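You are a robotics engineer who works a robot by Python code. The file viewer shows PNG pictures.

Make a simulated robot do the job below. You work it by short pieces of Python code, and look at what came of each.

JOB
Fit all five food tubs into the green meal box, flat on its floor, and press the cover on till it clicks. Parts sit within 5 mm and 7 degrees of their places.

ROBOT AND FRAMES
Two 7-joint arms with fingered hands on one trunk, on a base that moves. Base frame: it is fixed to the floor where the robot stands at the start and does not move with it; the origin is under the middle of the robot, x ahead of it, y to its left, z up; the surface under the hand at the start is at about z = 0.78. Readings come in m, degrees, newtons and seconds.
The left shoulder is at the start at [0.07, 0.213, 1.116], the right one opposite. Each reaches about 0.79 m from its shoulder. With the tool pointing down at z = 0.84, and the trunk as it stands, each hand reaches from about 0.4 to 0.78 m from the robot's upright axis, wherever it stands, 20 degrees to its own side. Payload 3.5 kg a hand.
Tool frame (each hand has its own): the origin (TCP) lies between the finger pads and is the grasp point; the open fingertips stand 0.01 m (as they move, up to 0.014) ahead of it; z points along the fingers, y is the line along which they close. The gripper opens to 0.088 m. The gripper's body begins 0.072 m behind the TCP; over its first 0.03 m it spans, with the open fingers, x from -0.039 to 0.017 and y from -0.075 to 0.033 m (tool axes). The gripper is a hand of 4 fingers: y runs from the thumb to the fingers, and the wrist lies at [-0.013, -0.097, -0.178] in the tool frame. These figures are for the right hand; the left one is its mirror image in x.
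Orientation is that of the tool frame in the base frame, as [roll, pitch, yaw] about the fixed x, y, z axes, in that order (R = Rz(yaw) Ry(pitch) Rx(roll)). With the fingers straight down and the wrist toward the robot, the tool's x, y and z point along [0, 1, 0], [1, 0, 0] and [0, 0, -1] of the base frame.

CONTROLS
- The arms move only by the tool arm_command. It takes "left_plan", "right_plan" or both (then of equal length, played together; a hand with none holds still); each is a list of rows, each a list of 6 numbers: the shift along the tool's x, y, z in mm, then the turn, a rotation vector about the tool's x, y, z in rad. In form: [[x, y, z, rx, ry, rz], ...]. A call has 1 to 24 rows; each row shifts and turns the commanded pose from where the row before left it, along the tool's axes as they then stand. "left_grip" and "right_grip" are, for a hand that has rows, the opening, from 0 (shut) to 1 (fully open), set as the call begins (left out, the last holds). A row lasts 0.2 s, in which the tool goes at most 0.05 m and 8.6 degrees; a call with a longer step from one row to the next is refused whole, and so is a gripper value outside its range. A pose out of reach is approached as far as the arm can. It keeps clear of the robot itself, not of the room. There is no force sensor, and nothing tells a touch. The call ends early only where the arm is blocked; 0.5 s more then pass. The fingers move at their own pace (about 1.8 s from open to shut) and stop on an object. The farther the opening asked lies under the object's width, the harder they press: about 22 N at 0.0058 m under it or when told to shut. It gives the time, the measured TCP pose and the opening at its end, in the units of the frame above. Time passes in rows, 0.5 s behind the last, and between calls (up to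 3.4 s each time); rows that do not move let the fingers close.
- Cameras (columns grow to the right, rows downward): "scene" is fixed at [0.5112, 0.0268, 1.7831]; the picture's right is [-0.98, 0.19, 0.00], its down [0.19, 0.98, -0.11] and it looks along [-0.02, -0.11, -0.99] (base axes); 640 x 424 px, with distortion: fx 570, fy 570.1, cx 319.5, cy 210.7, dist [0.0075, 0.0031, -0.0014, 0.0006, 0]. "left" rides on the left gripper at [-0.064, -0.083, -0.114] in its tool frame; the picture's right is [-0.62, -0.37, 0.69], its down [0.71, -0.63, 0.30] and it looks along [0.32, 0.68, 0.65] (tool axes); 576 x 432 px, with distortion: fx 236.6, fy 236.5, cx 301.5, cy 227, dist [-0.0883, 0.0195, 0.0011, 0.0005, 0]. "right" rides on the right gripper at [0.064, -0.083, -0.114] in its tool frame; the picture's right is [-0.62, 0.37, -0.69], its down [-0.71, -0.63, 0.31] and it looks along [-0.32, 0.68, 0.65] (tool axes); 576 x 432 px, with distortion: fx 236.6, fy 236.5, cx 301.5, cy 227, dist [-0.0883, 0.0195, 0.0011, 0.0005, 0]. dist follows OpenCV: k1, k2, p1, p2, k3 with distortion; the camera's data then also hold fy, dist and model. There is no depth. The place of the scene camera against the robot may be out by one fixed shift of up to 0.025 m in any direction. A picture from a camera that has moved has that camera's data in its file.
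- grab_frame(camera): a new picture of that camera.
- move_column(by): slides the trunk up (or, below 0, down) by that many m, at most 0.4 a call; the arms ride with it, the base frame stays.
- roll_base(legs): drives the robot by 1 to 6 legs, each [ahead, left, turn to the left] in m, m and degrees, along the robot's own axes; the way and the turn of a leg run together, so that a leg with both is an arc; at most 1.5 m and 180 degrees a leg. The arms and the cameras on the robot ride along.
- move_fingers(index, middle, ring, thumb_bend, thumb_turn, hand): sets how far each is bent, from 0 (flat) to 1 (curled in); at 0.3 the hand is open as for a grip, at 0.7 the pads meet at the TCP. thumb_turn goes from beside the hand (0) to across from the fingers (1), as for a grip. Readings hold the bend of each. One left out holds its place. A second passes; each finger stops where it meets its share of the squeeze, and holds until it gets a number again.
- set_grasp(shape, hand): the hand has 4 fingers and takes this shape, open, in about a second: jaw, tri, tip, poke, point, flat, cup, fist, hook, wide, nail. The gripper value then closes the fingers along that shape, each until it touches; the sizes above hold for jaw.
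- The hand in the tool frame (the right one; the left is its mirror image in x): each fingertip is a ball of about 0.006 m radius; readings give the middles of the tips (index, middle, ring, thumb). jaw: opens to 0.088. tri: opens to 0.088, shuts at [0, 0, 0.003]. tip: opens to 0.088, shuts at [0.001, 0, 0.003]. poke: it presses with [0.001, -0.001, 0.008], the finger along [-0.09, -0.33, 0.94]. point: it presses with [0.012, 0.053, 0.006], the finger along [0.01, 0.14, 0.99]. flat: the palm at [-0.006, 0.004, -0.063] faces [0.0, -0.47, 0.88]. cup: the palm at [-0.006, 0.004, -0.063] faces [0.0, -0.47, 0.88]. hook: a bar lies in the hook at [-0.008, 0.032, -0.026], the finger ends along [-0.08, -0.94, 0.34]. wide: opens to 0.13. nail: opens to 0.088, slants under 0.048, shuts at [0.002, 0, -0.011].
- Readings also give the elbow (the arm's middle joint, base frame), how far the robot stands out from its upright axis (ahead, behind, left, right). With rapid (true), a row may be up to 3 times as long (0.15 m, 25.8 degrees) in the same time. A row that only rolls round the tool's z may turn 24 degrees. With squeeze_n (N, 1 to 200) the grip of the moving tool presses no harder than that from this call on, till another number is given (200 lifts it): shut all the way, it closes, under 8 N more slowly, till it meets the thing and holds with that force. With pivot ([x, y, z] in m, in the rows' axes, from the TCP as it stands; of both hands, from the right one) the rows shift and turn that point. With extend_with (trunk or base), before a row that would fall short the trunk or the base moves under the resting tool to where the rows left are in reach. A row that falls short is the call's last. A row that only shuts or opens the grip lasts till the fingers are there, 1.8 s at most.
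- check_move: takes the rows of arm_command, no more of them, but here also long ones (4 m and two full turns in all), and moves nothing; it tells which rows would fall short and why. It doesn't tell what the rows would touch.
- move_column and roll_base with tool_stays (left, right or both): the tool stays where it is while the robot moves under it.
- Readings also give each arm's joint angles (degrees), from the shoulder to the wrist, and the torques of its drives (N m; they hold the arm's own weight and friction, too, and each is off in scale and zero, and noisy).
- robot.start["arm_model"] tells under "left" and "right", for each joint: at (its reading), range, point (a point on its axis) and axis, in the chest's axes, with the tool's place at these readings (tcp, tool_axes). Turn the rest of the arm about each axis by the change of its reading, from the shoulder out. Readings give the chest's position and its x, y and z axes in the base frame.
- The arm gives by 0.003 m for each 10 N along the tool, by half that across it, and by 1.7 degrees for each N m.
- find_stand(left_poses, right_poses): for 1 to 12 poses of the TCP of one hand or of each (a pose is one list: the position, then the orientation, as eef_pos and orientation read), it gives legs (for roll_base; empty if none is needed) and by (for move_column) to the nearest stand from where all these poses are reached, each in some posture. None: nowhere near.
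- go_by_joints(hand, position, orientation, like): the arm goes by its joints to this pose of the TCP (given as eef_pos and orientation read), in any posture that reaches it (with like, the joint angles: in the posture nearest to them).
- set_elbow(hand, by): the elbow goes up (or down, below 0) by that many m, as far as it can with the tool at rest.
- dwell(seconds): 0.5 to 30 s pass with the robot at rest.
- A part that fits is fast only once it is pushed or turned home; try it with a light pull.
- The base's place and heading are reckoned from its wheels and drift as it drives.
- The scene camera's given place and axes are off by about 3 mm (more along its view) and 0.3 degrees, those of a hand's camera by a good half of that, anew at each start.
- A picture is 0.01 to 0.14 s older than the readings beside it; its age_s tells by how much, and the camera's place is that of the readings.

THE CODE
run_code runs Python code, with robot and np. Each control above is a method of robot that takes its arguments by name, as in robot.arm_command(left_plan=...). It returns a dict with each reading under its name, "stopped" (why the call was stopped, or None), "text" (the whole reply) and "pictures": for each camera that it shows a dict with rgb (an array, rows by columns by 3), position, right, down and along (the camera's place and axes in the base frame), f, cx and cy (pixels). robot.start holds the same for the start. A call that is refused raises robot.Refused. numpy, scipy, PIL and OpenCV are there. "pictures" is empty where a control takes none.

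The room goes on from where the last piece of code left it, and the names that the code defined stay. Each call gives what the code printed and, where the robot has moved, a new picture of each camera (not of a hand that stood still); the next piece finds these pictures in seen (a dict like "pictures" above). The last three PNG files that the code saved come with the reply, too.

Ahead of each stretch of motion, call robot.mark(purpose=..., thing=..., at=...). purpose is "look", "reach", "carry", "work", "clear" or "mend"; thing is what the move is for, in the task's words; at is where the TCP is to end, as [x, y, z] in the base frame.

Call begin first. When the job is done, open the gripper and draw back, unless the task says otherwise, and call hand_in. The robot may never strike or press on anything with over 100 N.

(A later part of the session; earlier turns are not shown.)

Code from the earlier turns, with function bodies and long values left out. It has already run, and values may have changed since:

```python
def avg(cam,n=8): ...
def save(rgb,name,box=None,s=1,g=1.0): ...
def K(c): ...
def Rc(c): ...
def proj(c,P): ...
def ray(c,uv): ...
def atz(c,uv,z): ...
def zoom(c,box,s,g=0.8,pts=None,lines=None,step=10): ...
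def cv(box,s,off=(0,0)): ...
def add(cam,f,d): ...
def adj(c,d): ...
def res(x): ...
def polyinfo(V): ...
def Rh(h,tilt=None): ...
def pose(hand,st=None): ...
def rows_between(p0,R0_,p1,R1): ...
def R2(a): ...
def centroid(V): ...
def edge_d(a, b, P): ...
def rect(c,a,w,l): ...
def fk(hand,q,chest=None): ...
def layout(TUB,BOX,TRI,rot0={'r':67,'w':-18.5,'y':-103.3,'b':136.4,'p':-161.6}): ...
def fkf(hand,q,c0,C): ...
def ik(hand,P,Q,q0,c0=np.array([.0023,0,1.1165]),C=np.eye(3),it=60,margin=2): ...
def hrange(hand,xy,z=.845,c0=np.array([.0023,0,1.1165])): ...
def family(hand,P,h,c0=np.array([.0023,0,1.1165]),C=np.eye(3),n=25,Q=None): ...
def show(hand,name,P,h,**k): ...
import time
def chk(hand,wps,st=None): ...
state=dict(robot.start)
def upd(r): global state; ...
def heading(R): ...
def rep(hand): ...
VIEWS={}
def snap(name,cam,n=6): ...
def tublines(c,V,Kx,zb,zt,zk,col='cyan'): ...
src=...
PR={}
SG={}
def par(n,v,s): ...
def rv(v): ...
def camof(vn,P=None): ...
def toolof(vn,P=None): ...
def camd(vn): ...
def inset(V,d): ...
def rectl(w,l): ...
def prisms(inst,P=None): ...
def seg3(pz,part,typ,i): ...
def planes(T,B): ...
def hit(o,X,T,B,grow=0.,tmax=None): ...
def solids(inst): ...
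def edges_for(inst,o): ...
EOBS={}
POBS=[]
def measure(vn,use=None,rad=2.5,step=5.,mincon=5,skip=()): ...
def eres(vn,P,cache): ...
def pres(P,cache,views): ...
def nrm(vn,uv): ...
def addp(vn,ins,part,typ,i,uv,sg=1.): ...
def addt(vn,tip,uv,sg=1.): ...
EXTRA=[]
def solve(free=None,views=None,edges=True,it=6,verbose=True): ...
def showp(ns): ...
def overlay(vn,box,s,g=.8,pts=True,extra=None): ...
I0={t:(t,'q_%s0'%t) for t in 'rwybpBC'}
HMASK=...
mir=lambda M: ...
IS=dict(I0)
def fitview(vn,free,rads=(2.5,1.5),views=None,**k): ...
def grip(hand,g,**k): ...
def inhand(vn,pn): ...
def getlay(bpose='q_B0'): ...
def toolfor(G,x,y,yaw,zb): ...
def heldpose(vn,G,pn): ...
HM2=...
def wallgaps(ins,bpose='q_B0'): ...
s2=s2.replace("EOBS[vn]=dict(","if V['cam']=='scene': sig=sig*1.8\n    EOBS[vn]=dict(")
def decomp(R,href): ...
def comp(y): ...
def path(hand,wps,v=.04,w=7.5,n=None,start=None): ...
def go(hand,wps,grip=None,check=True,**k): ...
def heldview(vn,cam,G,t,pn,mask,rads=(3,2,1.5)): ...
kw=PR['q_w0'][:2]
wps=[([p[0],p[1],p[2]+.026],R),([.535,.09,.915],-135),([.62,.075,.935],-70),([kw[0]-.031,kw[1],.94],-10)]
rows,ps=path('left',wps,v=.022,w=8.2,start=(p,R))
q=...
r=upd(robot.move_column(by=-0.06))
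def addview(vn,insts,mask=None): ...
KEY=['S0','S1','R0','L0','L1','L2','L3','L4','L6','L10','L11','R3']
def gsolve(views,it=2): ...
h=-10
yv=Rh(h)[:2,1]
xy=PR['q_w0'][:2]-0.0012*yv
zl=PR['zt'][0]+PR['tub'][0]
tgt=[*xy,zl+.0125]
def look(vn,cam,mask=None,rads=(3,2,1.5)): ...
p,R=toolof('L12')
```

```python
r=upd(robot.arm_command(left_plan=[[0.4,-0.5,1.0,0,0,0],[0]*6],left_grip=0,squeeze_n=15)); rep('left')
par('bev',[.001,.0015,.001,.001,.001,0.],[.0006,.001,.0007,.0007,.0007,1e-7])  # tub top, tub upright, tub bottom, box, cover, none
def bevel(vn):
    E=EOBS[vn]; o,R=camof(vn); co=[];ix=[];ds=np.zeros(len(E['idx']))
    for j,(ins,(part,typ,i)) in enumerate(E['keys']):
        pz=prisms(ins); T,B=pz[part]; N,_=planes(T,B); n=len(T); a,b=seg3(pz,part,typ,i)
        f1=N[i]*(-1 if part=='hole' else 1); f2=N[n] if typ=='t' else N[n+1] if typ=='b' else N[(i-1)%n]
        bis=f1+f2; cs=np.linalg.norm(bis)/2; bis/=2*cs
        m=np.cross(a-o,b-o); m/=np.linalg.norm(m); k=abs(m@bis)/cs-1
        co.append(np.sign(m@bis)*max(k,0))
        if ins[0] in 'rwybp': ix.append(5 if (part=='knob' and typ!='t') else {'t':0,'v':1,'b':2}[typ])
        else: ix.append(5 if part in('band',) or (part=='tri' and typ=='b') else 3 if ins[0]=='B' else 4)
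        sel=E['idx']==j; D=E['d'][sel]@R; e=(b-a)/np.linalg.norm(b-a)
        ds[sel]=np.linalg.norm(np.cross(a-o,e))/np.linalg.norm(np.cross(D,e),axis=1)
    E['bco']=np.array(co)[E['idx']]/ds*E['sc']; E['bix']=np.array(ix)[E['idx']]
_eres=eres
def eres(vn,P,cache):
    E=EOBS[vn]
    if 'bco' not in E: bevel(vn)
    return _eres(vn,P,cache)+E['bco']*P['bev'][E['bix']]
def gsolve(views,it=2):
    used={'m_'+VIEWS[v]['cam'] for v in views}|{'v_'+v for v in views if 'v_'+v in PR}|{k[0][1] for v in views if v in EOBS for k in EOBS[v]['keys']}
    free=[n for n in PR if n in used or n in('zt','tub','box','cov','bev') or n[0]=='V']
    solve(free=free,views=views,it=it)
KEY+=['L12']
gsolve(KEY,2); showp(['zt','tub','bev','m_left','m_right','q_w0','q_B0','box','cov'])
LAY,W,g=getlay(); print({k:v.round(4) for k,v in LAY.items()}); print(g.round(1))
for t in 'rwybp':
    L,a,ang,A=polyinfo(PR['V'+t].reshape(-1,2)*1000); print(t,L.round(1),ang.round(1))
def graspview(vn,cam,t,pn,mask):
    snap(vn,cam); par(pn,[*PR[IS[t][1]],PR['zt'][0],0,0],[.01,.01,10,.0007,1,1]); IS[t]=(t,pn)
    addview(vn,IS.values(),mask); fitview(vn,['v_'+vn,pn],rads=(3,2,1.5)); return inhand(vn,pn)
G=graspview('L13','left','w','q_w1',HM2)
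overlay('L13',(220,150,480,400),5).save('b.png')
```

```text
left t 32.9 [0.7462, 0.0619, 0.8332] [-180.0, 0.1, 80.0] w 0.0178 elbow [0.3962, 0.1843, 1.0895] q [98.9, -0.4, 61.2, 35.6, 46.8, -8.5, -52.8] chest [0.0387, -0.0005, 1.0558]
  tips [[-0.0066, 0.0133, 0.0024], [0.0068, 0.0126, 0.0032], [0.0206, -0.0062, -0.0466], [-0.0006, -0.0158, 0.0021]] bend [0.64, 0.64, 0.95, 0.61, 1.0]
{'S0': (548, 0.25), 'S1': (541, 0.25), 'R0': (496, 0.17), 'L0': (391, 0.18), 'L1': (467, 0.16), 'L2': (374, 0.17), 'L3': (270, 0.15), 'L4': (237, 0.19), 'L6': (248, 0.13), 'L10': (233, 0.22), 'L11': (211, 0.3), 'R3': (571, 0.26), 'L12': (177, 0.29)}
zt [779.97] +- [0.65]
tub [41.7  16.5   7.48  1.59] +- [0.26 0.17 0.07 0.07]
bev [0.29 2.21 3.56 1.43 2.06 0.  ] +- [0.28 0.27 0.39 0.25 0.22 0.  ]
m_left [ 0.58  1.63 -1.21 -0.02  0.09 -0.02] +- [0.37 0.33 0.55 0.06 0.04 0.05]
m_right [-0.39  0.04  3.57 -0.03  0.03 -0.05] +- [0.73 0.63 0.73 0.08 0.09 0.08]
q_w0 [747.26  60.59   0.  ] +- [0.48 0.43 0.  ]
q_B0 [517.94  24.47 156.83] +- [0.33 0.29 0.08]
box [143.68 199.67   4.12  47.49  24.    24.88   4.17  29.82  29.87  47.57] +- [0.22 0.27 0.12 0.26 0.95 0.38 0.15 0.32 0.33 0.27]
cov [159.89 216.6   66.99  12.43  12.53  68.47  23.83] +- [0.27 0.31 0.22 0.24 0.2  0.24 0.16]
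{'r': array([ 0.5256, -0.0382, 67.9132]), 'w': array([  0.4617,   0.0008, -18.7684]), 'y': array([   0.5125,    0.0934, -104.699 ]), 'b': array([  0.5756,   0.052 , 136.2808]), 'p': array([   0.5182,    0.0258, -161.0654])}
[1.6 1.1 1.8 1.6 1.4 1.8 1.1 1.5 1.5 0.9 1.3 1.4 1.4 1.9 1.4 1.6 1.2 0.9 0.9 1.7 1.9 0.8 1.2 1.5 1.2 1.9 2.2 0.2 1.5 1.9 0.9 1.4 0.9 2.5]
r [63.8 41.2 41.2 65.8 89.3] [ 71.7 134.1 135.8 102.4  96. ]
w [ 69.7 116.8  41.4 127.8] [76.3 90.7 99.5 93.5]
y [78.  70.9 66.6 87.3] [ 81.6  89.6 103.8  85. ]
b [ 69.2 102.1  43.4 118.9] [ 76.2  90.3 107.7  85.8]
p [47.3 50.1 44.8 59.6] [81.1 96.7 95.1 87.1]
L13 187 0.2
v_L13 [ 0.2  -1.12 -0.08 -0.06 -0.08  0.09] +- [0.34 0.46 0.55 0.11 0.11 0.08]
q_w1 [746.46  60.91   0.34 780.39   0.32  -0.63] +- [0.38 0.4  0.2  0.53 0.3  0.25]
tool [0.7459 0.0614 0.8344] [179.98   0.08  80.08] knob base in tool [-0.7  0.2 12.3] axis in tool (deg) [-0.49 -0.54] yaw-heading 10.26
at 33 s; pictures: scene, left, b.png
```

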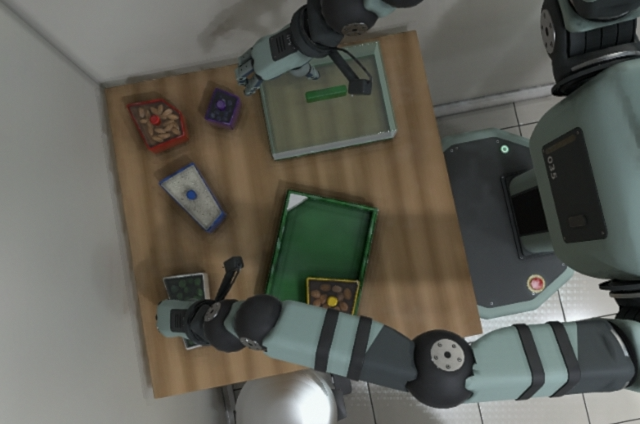

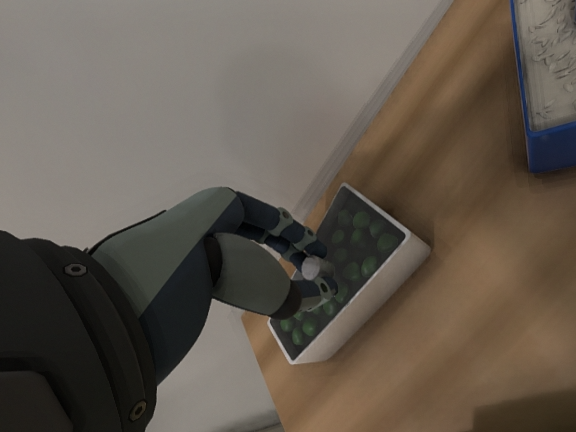

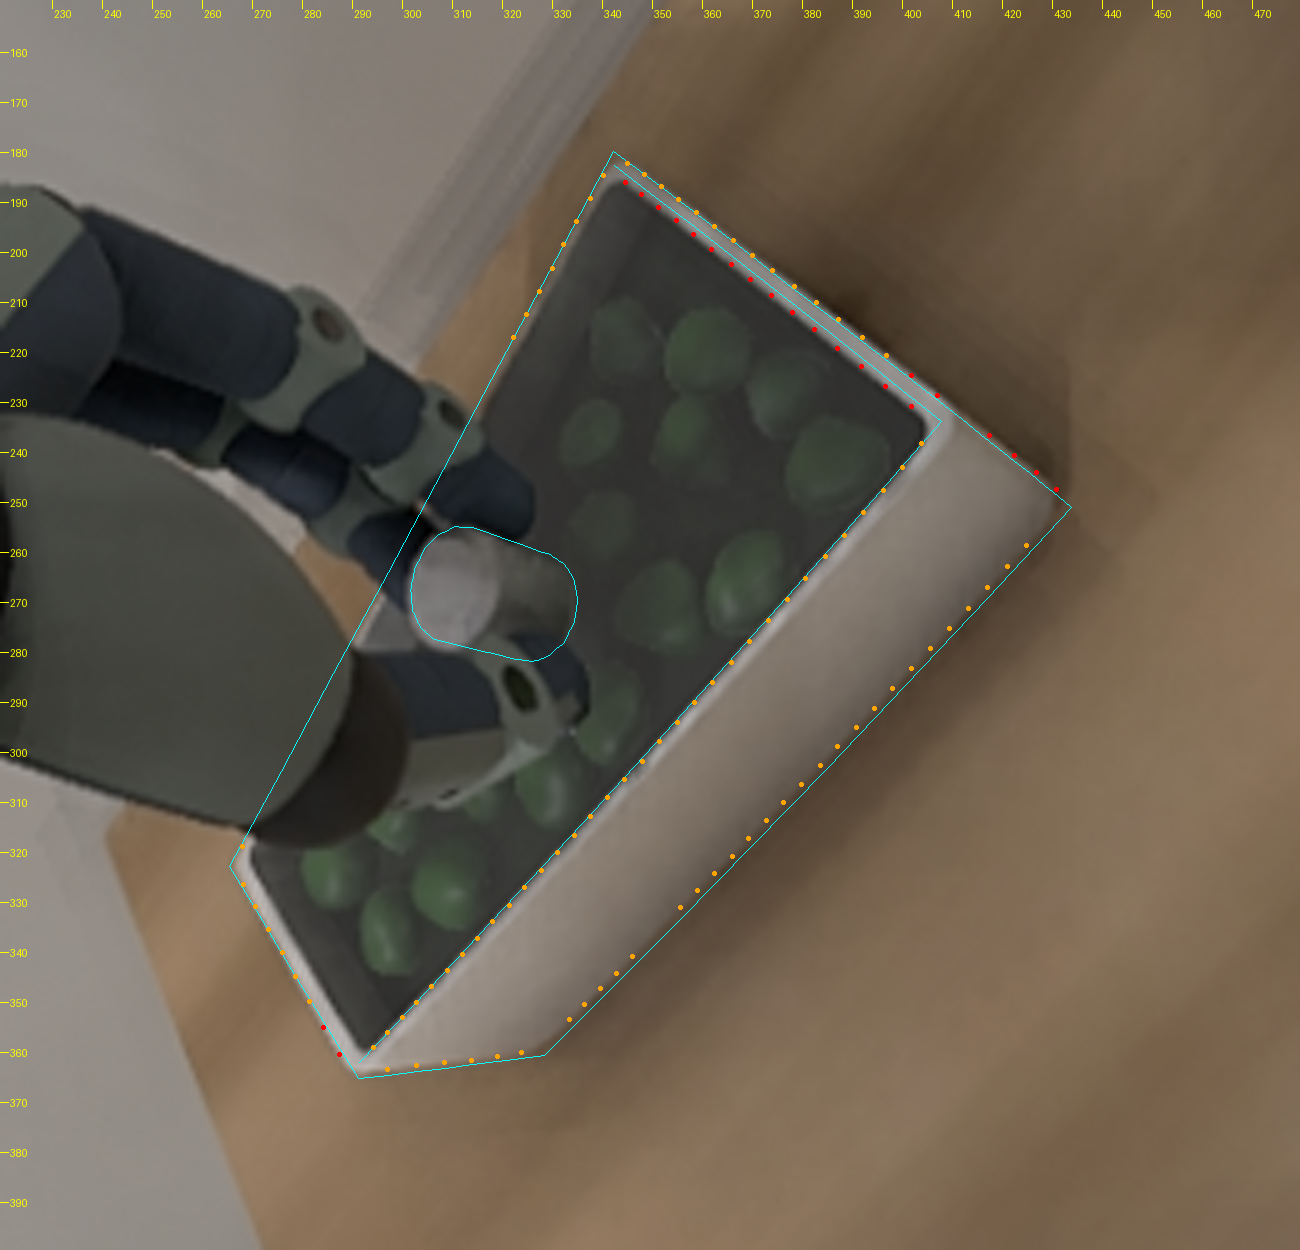

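```python
r=grip('left',0,squeeze_n=15)
s3=src[src.index('def prisms'):src.index('def seg3')].replace("H,hk,rk,tw=P['tub']","H,hk,rk,tw,dh,dk=P['tub']").replace("H-.004,H)","H-.004,H+dh)").replace("pr(CIRC*rk,H,H+hk)","pr(CIRC*rk,H+dk,H+hk)")
exec(s3)
old=PR['tub'].copy(); par('tub',[*old,0,0],[.005,.005,.002,.001,.0015,.0015])
for v in KEY: measure(v,rad=1.8)
gsolve(KEY,2); showp(['zt','tub','bev','m_left','m_right','q_w0','q_B0','box','cov'])
LAY,W,g=getlay(); print({k:v.round(4) for k,v in LAY.items()}); print(g.round(1))
for t in 'rwybp':
    L,a,ang,A=polyinfo(PR['V'+t].reshape(-1,2)*1000); print(t,L.round(1),ang.round(1))
IS['w']=I0['w']
G=graspview('L14','left','w','q_w1',HM2)
overlay('L14',(220,150,480,400),5).save('b.png')
```

```text
left t 33.8 [0.7468, 0.0617, 0.8323] [-180.0, 0.1, 79.9] w 0.0098 elbow [0.3978, 0.186, 1.0845] q [98.8, -0.6, 61.1, 35.3, 46.7, -8.6, -52.8] chest [0.0388, -0.0005, 1.0558]
  tips [[-0.0086, 0.0079, 0.003], [0.0083, 0.0069, 0.0019], [0.021, -0.006, -0.0488], [0.0007, -0.0122, 0.0019]] bend [0.68, 0.7, 0.97, 0.64, 1.0]
{'S0': (570, 0.26), 'S1': (567, 0.26), 'R0': (497, 0.18), 'L0': (394, 0.18), 'L1': (460, 0.16), 'L2': (354, 0.17), 'L3': (272, 0.16), 'L4': (236, 0.19), 'L6': (243, 0.15), 'L10': (235, 0.22), 'L11': (214, 0.34), 'R3': (568, 0.24), 'L12': (167, 0.34)}
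zt [780.] +- [0.65]
tub [42.27 16.07  7.49  1.73 -0.61 -0.54] +- [0.33 0.22 0.07 0.07 0.22 0.3 ]
bev [0.54 2.   3.26 1.47 2.12 0.  ] +- [0.37 0.29 0.4  0.25 0.23 0.  ]
m_left [ 0.62  1.61 -1.21 -0.01  0.11 -0.01] +- [0.37 0.33 0.55 0.06 0.04 0.05]
m_right [-0.34  0.07  3.7  -0.04  0.04 -0.06] +- [0.73 0.63 0.73 0.08 0.09 0.08]
q_w0 [747.26  60.66   0.  ] +- [0.48 0.43 0.  ]
q_B0 [517.92  24.47 156.85] +- [0.33 0.29 0.08]
box [143.71 199.63   4.21  47.52  23.9   24.91   4.11  29.83  29.9   47.59] +- [0.22 0.27 0.12 0.26 0.94 0.4  0.15 0.32 0.33 0.28]
cov [159.85 216.67  66.97  12.4   12.57  68.42  23.83] +- [0.27 0.31 0.22 0.24 0.2  0.24 0.16]
{'r': array([ 0.5256, -0.0382, 68.0569]), 'w': array([  0.4619,   0.001 , -18.7391]), 'y': array([   0.5124,    0.0933, -104.7315]), 'b': array([  0.5755,   0.0523, 136.2503]), 'p': array([   0.518 ,    0.026 , -161.2529])}
[1.6 1.5 2.  1.6 1.4 1.8 1.3 1.5 1.6 1.  1.4 1.5 1.4 2.  1.7 1.5 1.2 1.1 1.1 1.9 1.9 1.1 1.3 1.5 1.2 2.  2.3 0.3 1.4 2.  1.1 1.5 0.9 2.5]
r [64.3 40.5 41.3 65.9 89.4] [ 71.2 134.4 136.1 102.1  96.2]
w [ 69.4 117.   41.  127.4] [76.4 90.5 99.2 93.9]
y [77.8 70.7 66.3 87.1] [ 81.6  89.6 103.8  85. ]
b [ 69.  102.   43.6 118.4] [ 76.6  89.9 107.7  85.7]
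p [47.1 50.2 44.6 59.7] [81.1 96.7 95.1 87.1]
L14 167 0.27
v_L14 [ 0.28 -0.62 -0.33  0.02 -0.1   0.05] +- [0.34 0.46 0.54 0.11 0.11 0.08]
q_w1 [745.95  59.92   0.21 780.58  -0.87  -0.23] +- [0.38 0.34 0.17 0.53 0.22 0.25]
tool [0.746  0.0605 0.833 ] [-179.96   -0.04   80.1 ] knob base in tool [-0.  -0.2 10.1] axis in tool (deg) [ 0.87 -0.41] yaw-heading 10.1
at 34 s; pictures: scene, b.png
```

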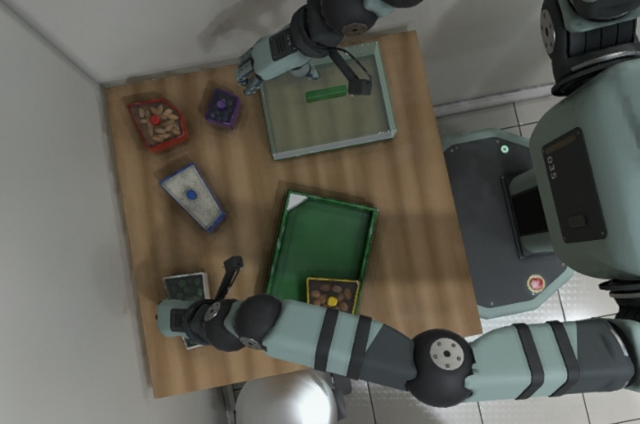

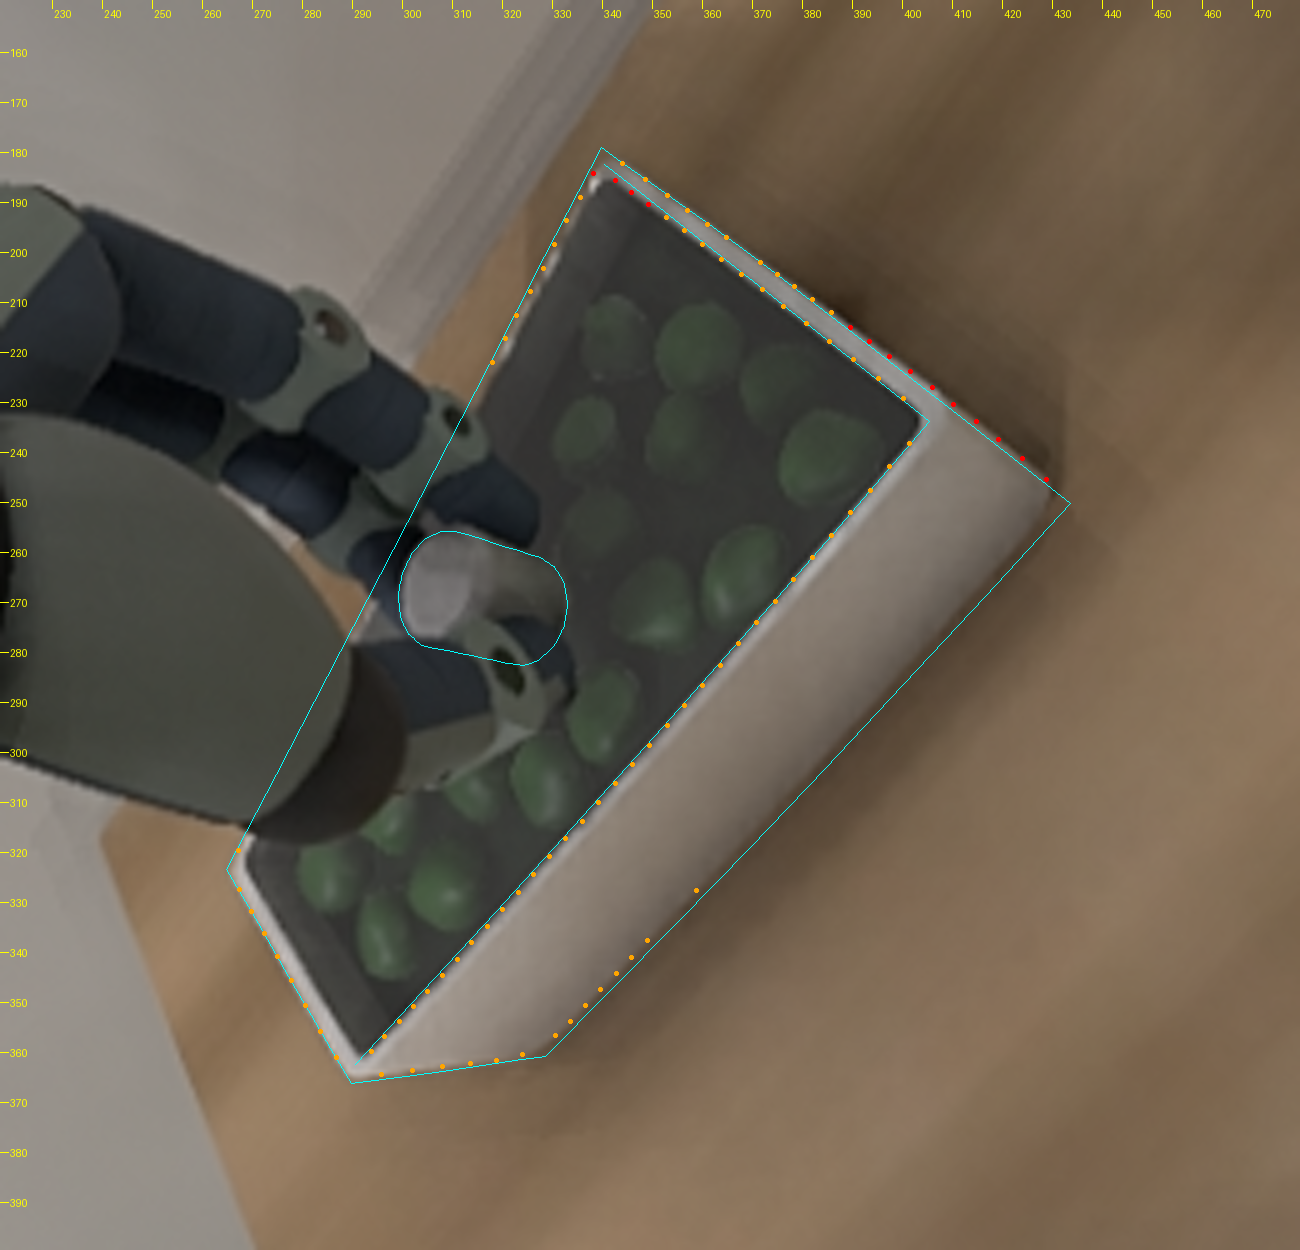

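```python
zB=PR['zt'][0]+PR['box'][3]; zF=PR['zt'][0]+PR['box'][5]; zT=zF+PR['tub'][0]; print(zB,zF,zT)
Bm=R2(PR['q_B0'][2]); bu,bv=Bm[:,0],Bm[:,1]
x,y,a=LAY['w']; c=np.array([x,y])
P_,R_=toolfor((G[0],G[1]),*(c-.003*bu),a,zT+.011); hh=heading(R_); p,R=toolof('L14')
wps=[([p[0]-.002,p[1],.86],-10),([.70,.04,.915],-13),([.58,.005,.93],-22),([.485,-.002,.925],hh),(P_,hh)]
rows,ps=path('left',wps,v=.03,w=6,start=(p,R)); print(len(rows),P_,hh)
q=np.array(state['left_joint angles']); c0=np.array(state['chest position'])
for y_ in ps:
    q,ok=ik('left',y_[:3],comp(y_),q,c0); print(y_[:4].round(3),ok,q.round(),fk('left',q)[2][3].round(2))
robot.mark(purpose='carry',thing='white food tub',at=list(P_))
r=go('left',wps,v=.03,w=6,start=(p,R))
if r is not None:
    G=heldview('L15','left',G,'w','q_w2',HM2,rads=(5,3,2,1.5)); snap('S6','scene')
    overlay('L15',(200,100,520,432),4.5).save('a.png')
    addview('S6',IS.values()); overlay('S6',(250,180,390,340),8,pts=False).save('b.png'); del VIEWS['S6']['insts']
```

```text
0.827516003556399 0.804909055560064 0.8471745829777251
14 [ 0.46485152 -0.00041948  0.91056994] -28.83932973684329
[ 0.745  0.061  0.847 -9.929] True [ 99.  -2.  61.  33.  48. -10. -53.] [0.4  0.18 1.09]
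[  0.74    0.059   0.874 -10.271] True [103.  -0.  62.  37.  50. -10. -53.] [0.4  0.19 1.11]
[  0.725   0.051   0.897 -11.273] True [107.   3.  65.  45.  53.  -7. -51.] [0.39 0.2  1.13]
[  0.705   0.042   0.913 -12.681] True [110.   6.  68.  54.  56.  -4. -48.] [0.39 0.22 1.15]
[  0.679   0.032   0.92  -14.51 ] True [112.   9.  71.  64.  57.  -1. -45.] [0.38 0.23 1.16]
[  0.653   0.023   0.925 -16.476] True [113.  12.  73.  73.  59.   1. -42.] [0.38 0.25 1.16]
[  0.627   0.015   0.928 -18.506] True [115.  14.  74.  81.  60.   3. -39.] [0.38 0.26 1.17]
[  0.599   0.008   0.93  -20.566] True [116.  16.  76.  89.  61.   5. -36.] [0.37 0.27 1.18]
[  0.572   0.004   0.93  -22.662] True [117.  18.  77.  96.  63.   6. -32.] [0.37 0.28 1.18]
[  0.544   0.001   0.929 -25.166] True [117.  20.  79. 103.  63.   7. -30.] [0.36 0.29 1.18]
[  0.516  -0.001   0.928 -27.529] True [118.  21.  80. 110.  64.   8. -27.] [0.36 0.29 1.19]
[  0.488  -0.002   0.925 -28.824] True [119.  22.  81. 117.  65.   9. -22.] [0.36 0.3  1.19]
[  0.471  -0.001   0.916 -28.839] True [119.  22.  81. 121.  66.  11. -18.] [0.36 0.3  1.19]
[  0.465  -0.      0.911 -28.839] True [118.  22.  81. 123.  66.  12. -17.] [0.36 0.3  1.19]
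rows 14 took 3.8 aim [  0.4649  -0.0004   0.9106 -28.8393   0.       0.    ]
left t 37.6 [0.4647, 0.0001, 0.9109] [-179.9, 0.1, 61.3] w 0.0067 elbow [0.3586, 0.2957, 1.1892] q [119.2, 22.1, 80.9, 123.3, 66.3, 11.9, -15.8] chest [0.0391, 0.0005, 1.0563]
  tips [[-0.0086, 0.0079, 0.003], [0.0084, 0.0068, 0.0034], [0.021, -0.0039, -0.0554], [0.0006, -0.0109, 0.0023]] bend [0.68, 0.69, 1.0, 0.65, 1.0]
  > left joints allow a turn about the tool's z of: [160.0, -70.0]
  > stands out: [0.553, 0.265, 0.357, 0.294]
L15 515 0.24
v_L15 [ 0.07  0.09 -1.28  0.17 -0.   -0.13] +- [0.16 0.22 0.16 0.04 0.04 0.03]
q_w2 [462.85   0.56 -20.7  858.52   0.99   2.04] +- [0.2  0.15 0.14 0.25 0.19 0.23]
tool [ 0.4643 -0.0002  0.9115] [-179.8    -0.03   61.22] knob base in tool [ 0.1  0.1 10.7] axis in tool (deg) [0.15 2.07] yaw-heading 8.07
 bottom z [856.9 859.6 859.7 858.1]
 wall 0 [ -0.1   2.5 119.4 124.8]
 wall 1 [70.1  0.8  4.2 44.9]
at 38 s; pictures: scene, left, a.png, b.png
```

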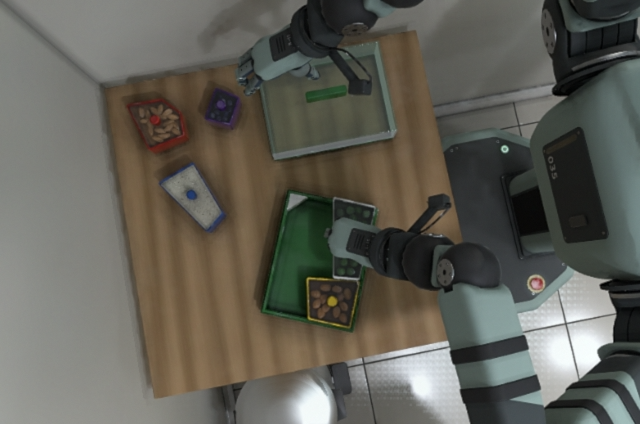

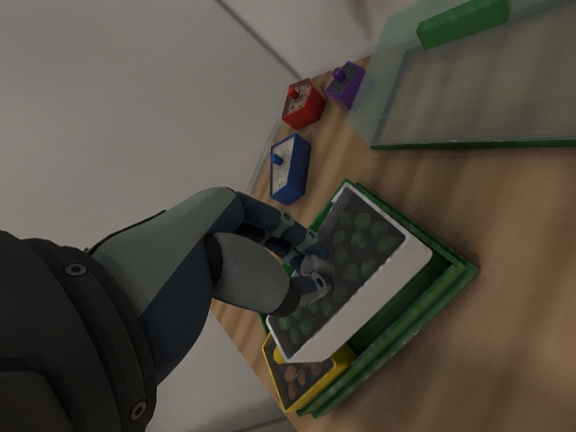

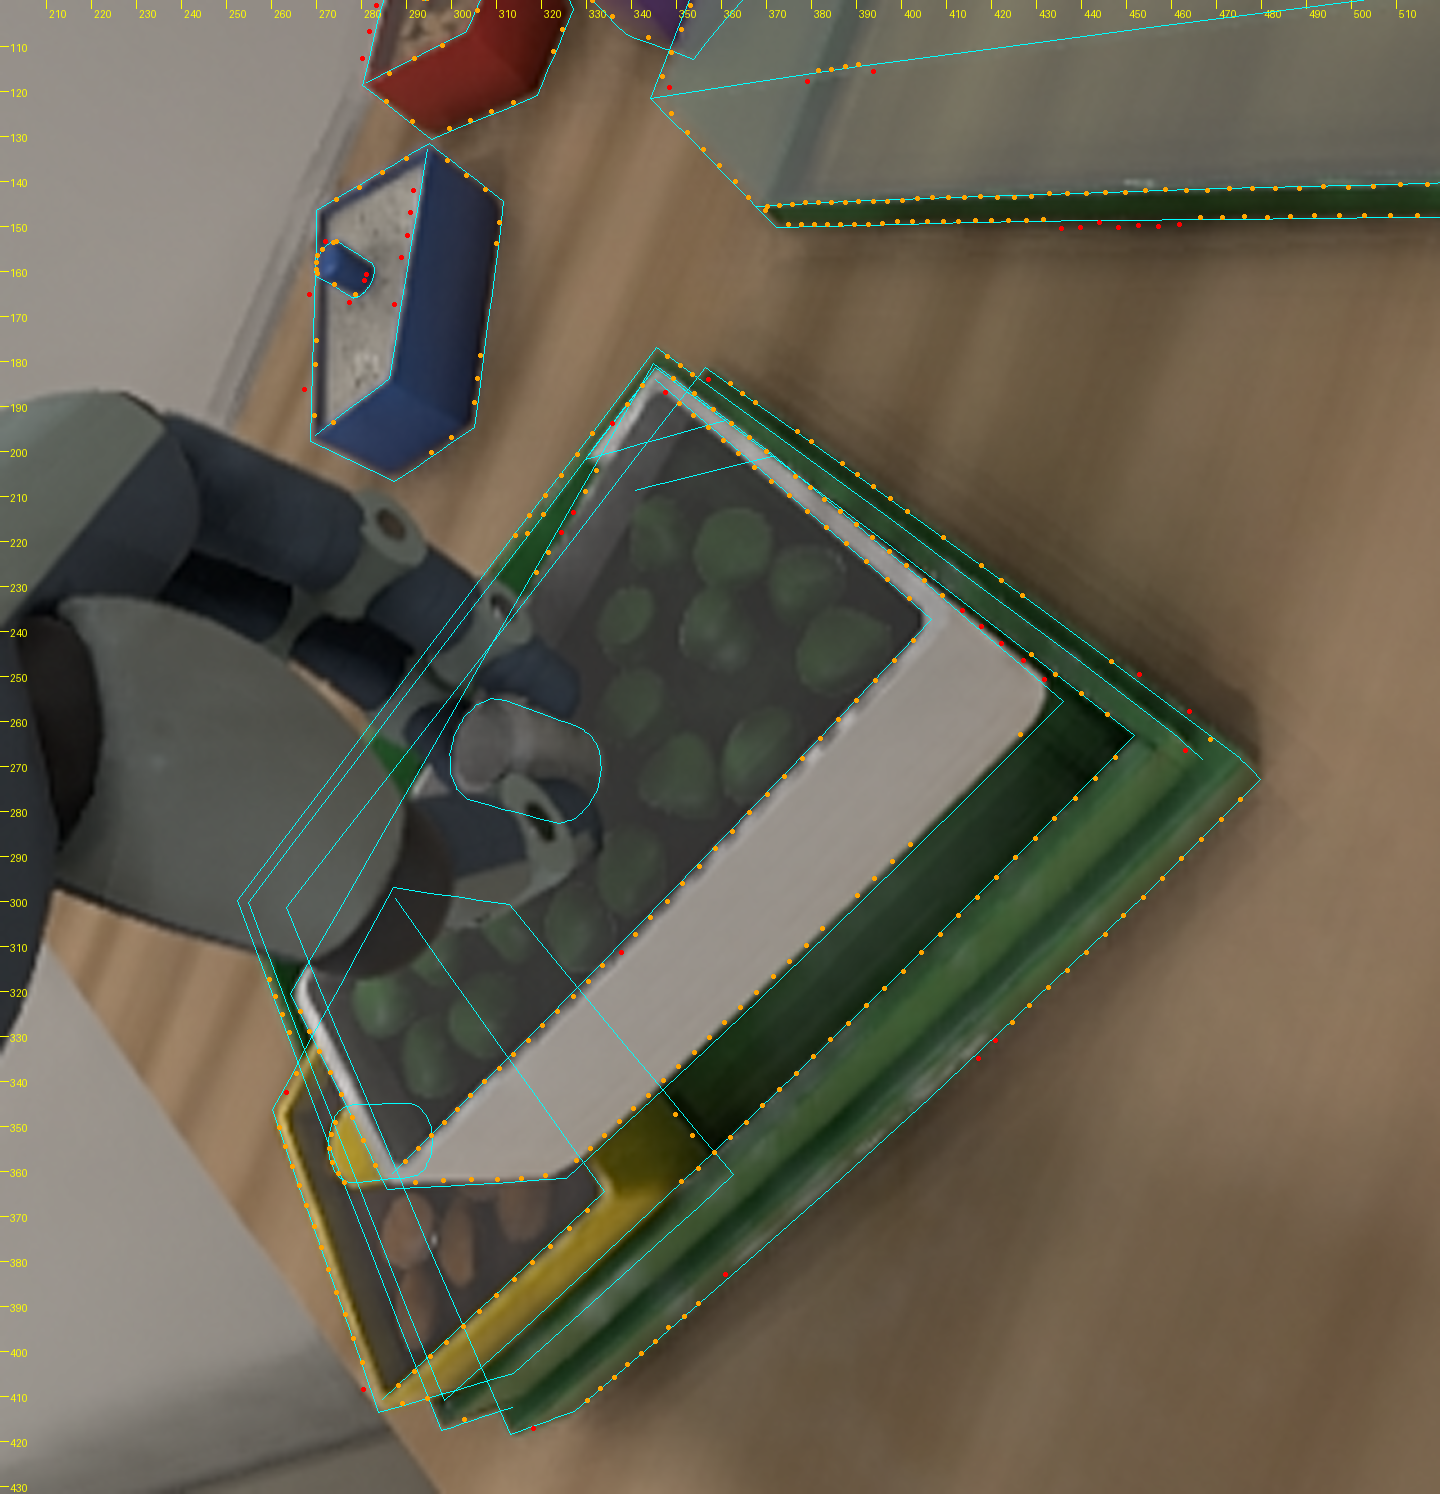

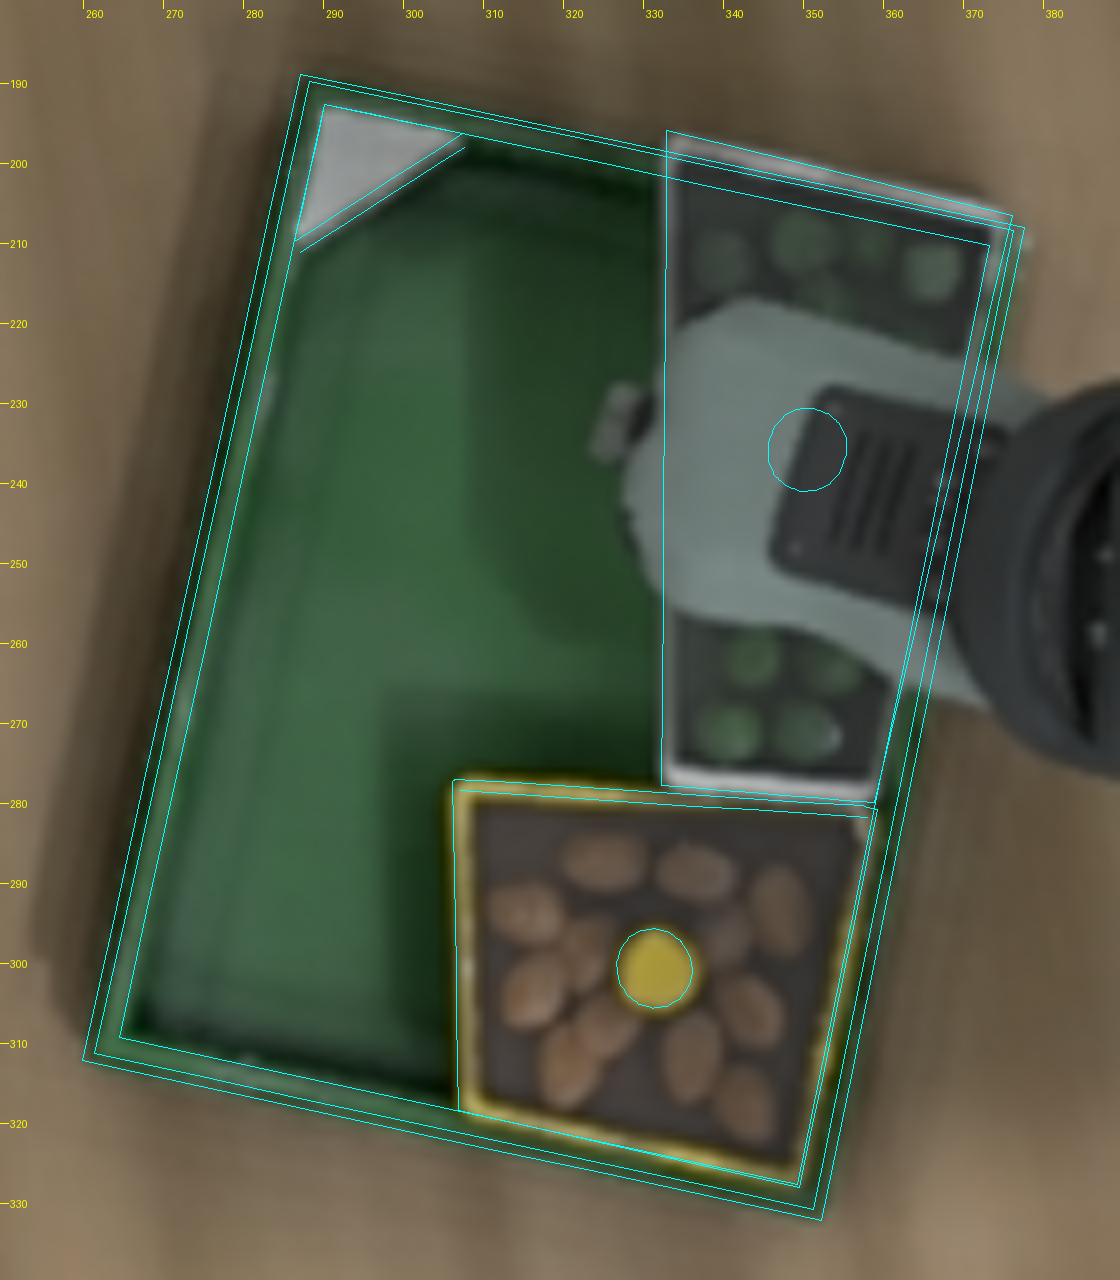

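```python
s4=s2.replace("img=np.asarray(V['rgb'],np.float32);","img=np.asarray(V['rgb'],np.float32); lin=(np.clip(img,0,255)/255)**GAM;")
s4=s4.replace("s=ss[i]+.25*.5*(g[i-1]-g[i+1])/(g[i-1]-2*g[i]+g[i+1])",
"""gi=g[i]
                if GAM!=1:
                    pl=cv2.remap(lin,G[...,0].astype(np.float32),G[...,1].astype(np.float32),cv2.INTER_CUBIC).mean(1)
                    gl=gaussian_filter1d(pl,1.6,axis=0,order=1); dr=gl[i]/(np.linalg.norm(gl[i])+1e-12); g=gl@dr
                    for _ in range(4):
                        if g[i+1]>g[i] and i<len(ss)-2: i+=1
                        elif g[i-1]>g[i] and i>1: i-=1
                    if not(g[i]>=g[i-1] and g[i]>=g[i+1]): continue
                s=ss[i]+.25*.5*(g[i-1]-g[i+1])/(g[i-1]-2*g[i]+g[i+1]-1e-15)""").replace("u+s*n,g[i]))","u+s*n,gi))")
exec(s4)
def gapvec(W,BOX,TRI):
    g=[]; wall=lambda i,P:-edge_d(BOX[i],BOX[(i+1)%4],P)
    g+=[wall(3,W['r'][[0,1]]),wall(0,W['r'][[2,3]]),-edge_d(TRI[0],TRI[1],W['r'][[1,2]]),wall(0,W['w'][[0,1]]),wall(1,W['w'][[1,2]]),wall(1,W['y'][[0,1]]),wall(2,W['y'][[1,2]]),wall(2,W['b'][[0,1]]),wall(3,W['b'][[1,2]])]
    g+=[edge_d(W['w'][3],W['w'][0],W['r'][[3,4]]),edge_d(W['y'][3],W['y'][0],W['w'][[2,3]]),edge_d(W['b'][3],W['b'][0],W['y'][[2,3]]),edge_d(W['r'][4],W['r'][0],W['b'][[2,3]]),
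        edge_d(W['w'][3],W['w'][0],W['p'][[3,0]]),edge_d(W['r'][4],W['r'][0],W['p'][[2,3]]),edge_d(W['b'][3],W['b'][0],W['p'][[1,2]]),edge_d(W['y'][3],W['y'][0],W['p'][[0,1]])]
    return np.concatenate(g)
GN=['r-w3','r-w0','r-tri','w-w0','w-w1','y-w1','y-w2','b-w2','b-w3','r-w','w-y','y-b','b-r','p-w','p-r','p-b','p-y']
def puzzle(P):
    w,l=P['box'][:2]; I=rectl(w,l); TRI=np.array([I[0]-[0,P['box'][8]],I[0]+[P['box'][7],0]]); x=P['Vlay']
    W={t:P['V'+t].reshape(-1,2)@R2(x[3*i+2]).T+x[3*i:3*i+2] for i,t in enumerate('rwybp')}
    return (gapvec(W,I,TRI)-np.r_[[x[15]]*18,[x[16]]*16])/.00025
qb=PR['q_B0']
par('Vlay',sum([[*(R2(-qb[2])@(LAY[t][:2]-qb[:2])),LAY[t][2]-qb[2]] for t in 'rwybp'],[])+[.002,.002],[.02,.02,10]*5+[.002,.002])
EXTRA.append(puzzle)
POBS[:]=[(a,b,c_,d,e,f_,g_*2,h_) for a,b,c_,d,e,f_,g_,h_ in POBS]
KEY+=['L15']
addview('S6',IS.values(),[[(325,222),(345,212),(385,222),(640,150),(640,424),(440,424),(430,292),(370,272),(328,262)]]); KEY+=['S6']
import copy
t0=time.time()
for GAM in(1,2.2):
    for v in KEY: measure(v,rad=1.8)
    gsolve(KEY,2); print('GAM',GAM,time.time()-t0,np.mean([np.mean(np.minimum(np.abs(eres(v,PR,{})),.8)) for v in KEY]))
    showp(['zt','tub','bev','q_B0','box','q_w2','q_y_in']); print(PR['Vlay'][15:]*1000,np.abs(puzzle(PR)).max()*.25)
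```

```text
{'S0': (574, 0.25), 'S1': (568, 0.26), 'R0': (498, 0.2), 'L0': (398, 0.18), 'L1': (462, 0.16), 'L2': (356, 0.17), 'L3': (269, 0.15), 'L4': (236, 0.17), 'L6': (241, 0.16), 'L10': (231, 0.23), 'L11': (216, 0.35), 'R3': (568, 0.25), 'L12': (165, 0.37), 'L15': (540, 0.19), 'S6': (470, 0.3)}
GAM 1 29.525979042053223 0.2955314492371981
zt [780.1] +- [0.63]
tub [42.48 16.23  7.48  1.85 -0.52 -0.54] +- [0.3  0.18 0.06 0.07 0.19 0.28]
bev [0.88 2.37 3.52 1.67 2.18 0.  ] +- [0.38 0.27 0.36 0.23 0.2  0.  ]
q_B0 [517.9   24.44 156.88] +- [0.32 0.28 0.07]
box [143.76 199.57   4.32  47.6   23.53  24.79   4.19  29.92  29.88  47.66] +- [0.2  0.26 0.11 0.24 0.95 0.31 0.13 0.29 0.3  0.25]
q_w2 [462.61   0.55 -20.6  858.55   0.95   1.93] +- [0.43 0.34 0.16 0.69 0.2  0.24]
q_y_in [ 511.41   94.16 -104.66] +- [0.44 0.4  0.36]
[1.09280384 1.93743117] 0.2921917314361486
{'S0': (569, 0.29), 'S1': (566, 0.29), 'R0': (493, 0.22), 'L0': (396, 0.21), 'L1': (452, 0.18), 'L2': (347, 0.22), 'L3': (261, 0.18), 'L4': (220, 0.17), 'L6': (230, 0.13), 'L10': (231, 0.23), 'L11': (211, 0.33), 'R3': (564, 0.29), 'L12': (158, 0.33), 'L15': (526, 0.23), 'S6': (467, 0.32)}
GAM 2.2 56.821386098861694 0.30641350188856253
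zt [779.94] +- [0.63]
tub [43.21 16.1   7.41  1.71 -0.51 -1.08] +- [0.31 0.18 0.06 0.07 0.19 0.28]
bev [1.13 2.07 3.54 1.95 1.98 0.  ] +- [0.38 0.27 0.37 0.23 0.2  0.  ]
q_B0 [517.75  24.52 156.88] +- [0.32 0.28 0.08]
box [143.9  199.64   4.43  48.04  24.38  24.86   4.11  29.54  29.56  47.83] +- [0.21 0.26 0.11 0.25 0.95 0.31 0.13 0.29 0.3  0.26]
q_w2 [462.72   0.51 -20.43 858.12   0.98   1.57] +- [0.43 0.34 0.16 0.69 0.2  0.24]
q_y_in [ 510.92   94.11 -104.96] +- [0.44 0.4  0.36]
[1.47593015 1.71174706] 0.14616034955545662
at 38 s; pictures: none, as the robot has not moved
```

```python
GAM=1.6
for v in KEY: measure(v,rad=1.8)
gsolve(KEY,1); showp(['zt','tub','bev','q_B0','box','q_w2','q_y_in']); print(PR['Vlay'][15:]*1000)
zB=PR['zt'][0]+PR['box'][3]; zF=PR['zt'][0]+PR['box'][5]; zT=zF+PR['tub'][0]; print(zB,zF,zT)
def nominal(t):
    i='rwybp'.index(t); x=PR['Vlay']; qb=PR[IS['B'][1]]
    return np.r_[qb[:2]+R2(qb[2])@x[3*i:3*i+2],x[3*i+2]+qb[2]]
def gapsfor(poses,show=None):
    W={}
    for t in 'rwybp':
        q=poses.get(t,PR[IS[t][1]] if '_in' in IS[t][1] else nominal(t)); W[t]=PR['V'+t].reshape(-1,2)@R2(q[2]).T+q[:2]
    pz=prisms(IS['B']); g=gapvec(W,pz['hole'][0][:,:2],pz['tri'][0][[2,1],:2]).reshape(-1,2)*1000
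    d=dict(zip(GN,g))
    if show is not None: print('  ',{k:v.round(1).tolist() for k,v in d.items() if show=='' or show in (k[0],k[2:])})
    return d
G=inhand('L15','q_w2')
qn=nominal('w'); print(qn); gapsfor({'w':qn},'w')
qd=qn+np.r_[-.0025*bu-.0003*bv,0]; gapsfor({'w':qd},'w')
qf=qn+np.r_[.0003*bu+.0002*bv,0]; gapsfor({'w':qf},'w')
wps=[toolfor(G,*qd,zT+.004),toolfor(G,*qd,zB+.003)]
robot.mark(purpose='carry',thing='white food tub',at=list(toolfor(G,*qf,zF)[0]))
go('left',wps,v=.006,w=1.5,start=toolof('L15'))
G=heldview('L16','left',G,'w','q_w3',HM2); gapsfor({'w':PR['q_w3']},'w')
overlay('L16',(230,150,490,432),5.5).save('a.png')
```

```text
{'S0': (573, 0.26), 'S1': (571, 0.27), 'R0': (495, 0.2), 'L0': (402, 0.18), 'L1': (466, 0.17), 'L2': (349, 0.19), 'L3': (263, 0.17), 'L4': (223, 0.17), 'L6': (218, 0.14), 'L10': (231, 0.24), 'L11': (202, 0.34), 'R3': (568, 0.26), 'L12': (154, 0.33), 'L15': (537, 0.2), 'S6': (471, 0.29)}
zt [780.15] +- [0.63]
tub [42.93 16.19  7.42  1.8  -0.47 -0.89] +- [0.31 0.18 0.06 0.07 0.19 0.28]
bev [1.05 2.35 3.29 1.84 2.04 0.  ] +- [0.38 0.27 0.37 0.23 0.2  0.  ]
q_B0 [517.74  24.47 156.88] +- [0.32 0.28 0.07]
box [143.86 199.6    4.38  47.83  23.66  24.77   4.19  29.7   29.66  47.7 ] +- [0.2  0.26 0.1  0.24 0.93 0.31 0.13 0.29 0.3  0.25]
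q_w2 [462.71   0.43 -20.36 858.44   0.95   1.54] +- [0.43 0.34 0.16 0.69 0.2  0.24]
q_y_in [ 511.     94.15 -104.89] +- [0.45 0.4  0.36]
[1.37679483 1.68750681]
0.8279842224783487 0.80492351969773 0.847849219225401
tool [ 0.4639 -0.0002  0.9118] [-179.78   -0.04   61.27] knob base in tool [-0.1  0.1 10.5] axis in tool (deg) [-0.04  1.58] yaw-heading 8.36
[  0.46165977   0.00093913 -18.75529599]
   {'w-w0': [1.3, 1.4], 'w-w1': [1.3, 1.4], 'r-w': [1.6, 1.8], 'w-y': [2.4, 1.9], 'p-w': [1.7, 1.6]}
   {'w-w0': [1.6, 1.7], 'w-w1': [3.8, 3.9], 'r-w': [-0.9, -0.7], 'w-y': [2.4, 1.9], 'p-w': [-0.8, -0.9]}
   {'w-w0': [1.1, 1.2], 'w-w1': [1.0, 1.1], 'r-w': [1.9, 2.1], 'w-y': [2.5, 2.0], 'p-w': [2.0, 1.9]}
rows 7 took 1.9 aim [  0.4638   0.0005   0.8844 -27.1219  -0.7638  -1.3887]
left t 39.5 [0.4673, 0.0015, 0.8826] [178.0, 0.2, 62.3] w 0.0067 elbow [0.3643, 0.298, 1.1696] q [115.3, 22.0, 78.8, 125.4, 65.5, 19.8, -14.2] chest [0.0398, -0.0006, 1.0544]
  tips [[-0.007, 0.0081, 0.0025], [0.0084, 0.0068, 0.0034], [0.0205, -0.0023, -0.0556], [-0.0004, -0.0116, 0.0016]] bend [0.68, 0.7, 1.0, 0.65, 1.0]
  > left joints allow a turn about the tool's z of: [170.0, -80.0]
  > stands out: [0.553, 0.265, 0.359, 0.294]
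L16 538 0.21
v_L16 [ 0.61 -0.06  0.45 -0.01  0.15  0.  ] +- [0.15 0.23 0.17 0.04 0.04 0.03]
q_w3 [465.2   -0.04 -17.5  831.97  -1.68  -0.08] +- [0.21 0.17 0.15 0.29 0.24 0.26]
tool [0.4656 0.0014 0.884 ] [178.22   0.23  62.43] knob base in tool [-0.3 -0.7  9.2] axis in tool (deg) [1.23 0.93] yaw-heading 10.06
 bottom z [833.9 833.1 829.9 830.3]
 wall 0 [  2.8   1.3 118.6 125.6]
 wall 1 [75.8  6.1  3.6 43.7]
   {'w-w0': [2.7, 1.3], 'w-w1': [6.1, 3.6], 'r-w': [-3.5, -1.8], 'w-y': [2.8, 1.5], 'p-w': [-1.9, -0.7]}
at 39 s; pictures: scene, left, a.png
```

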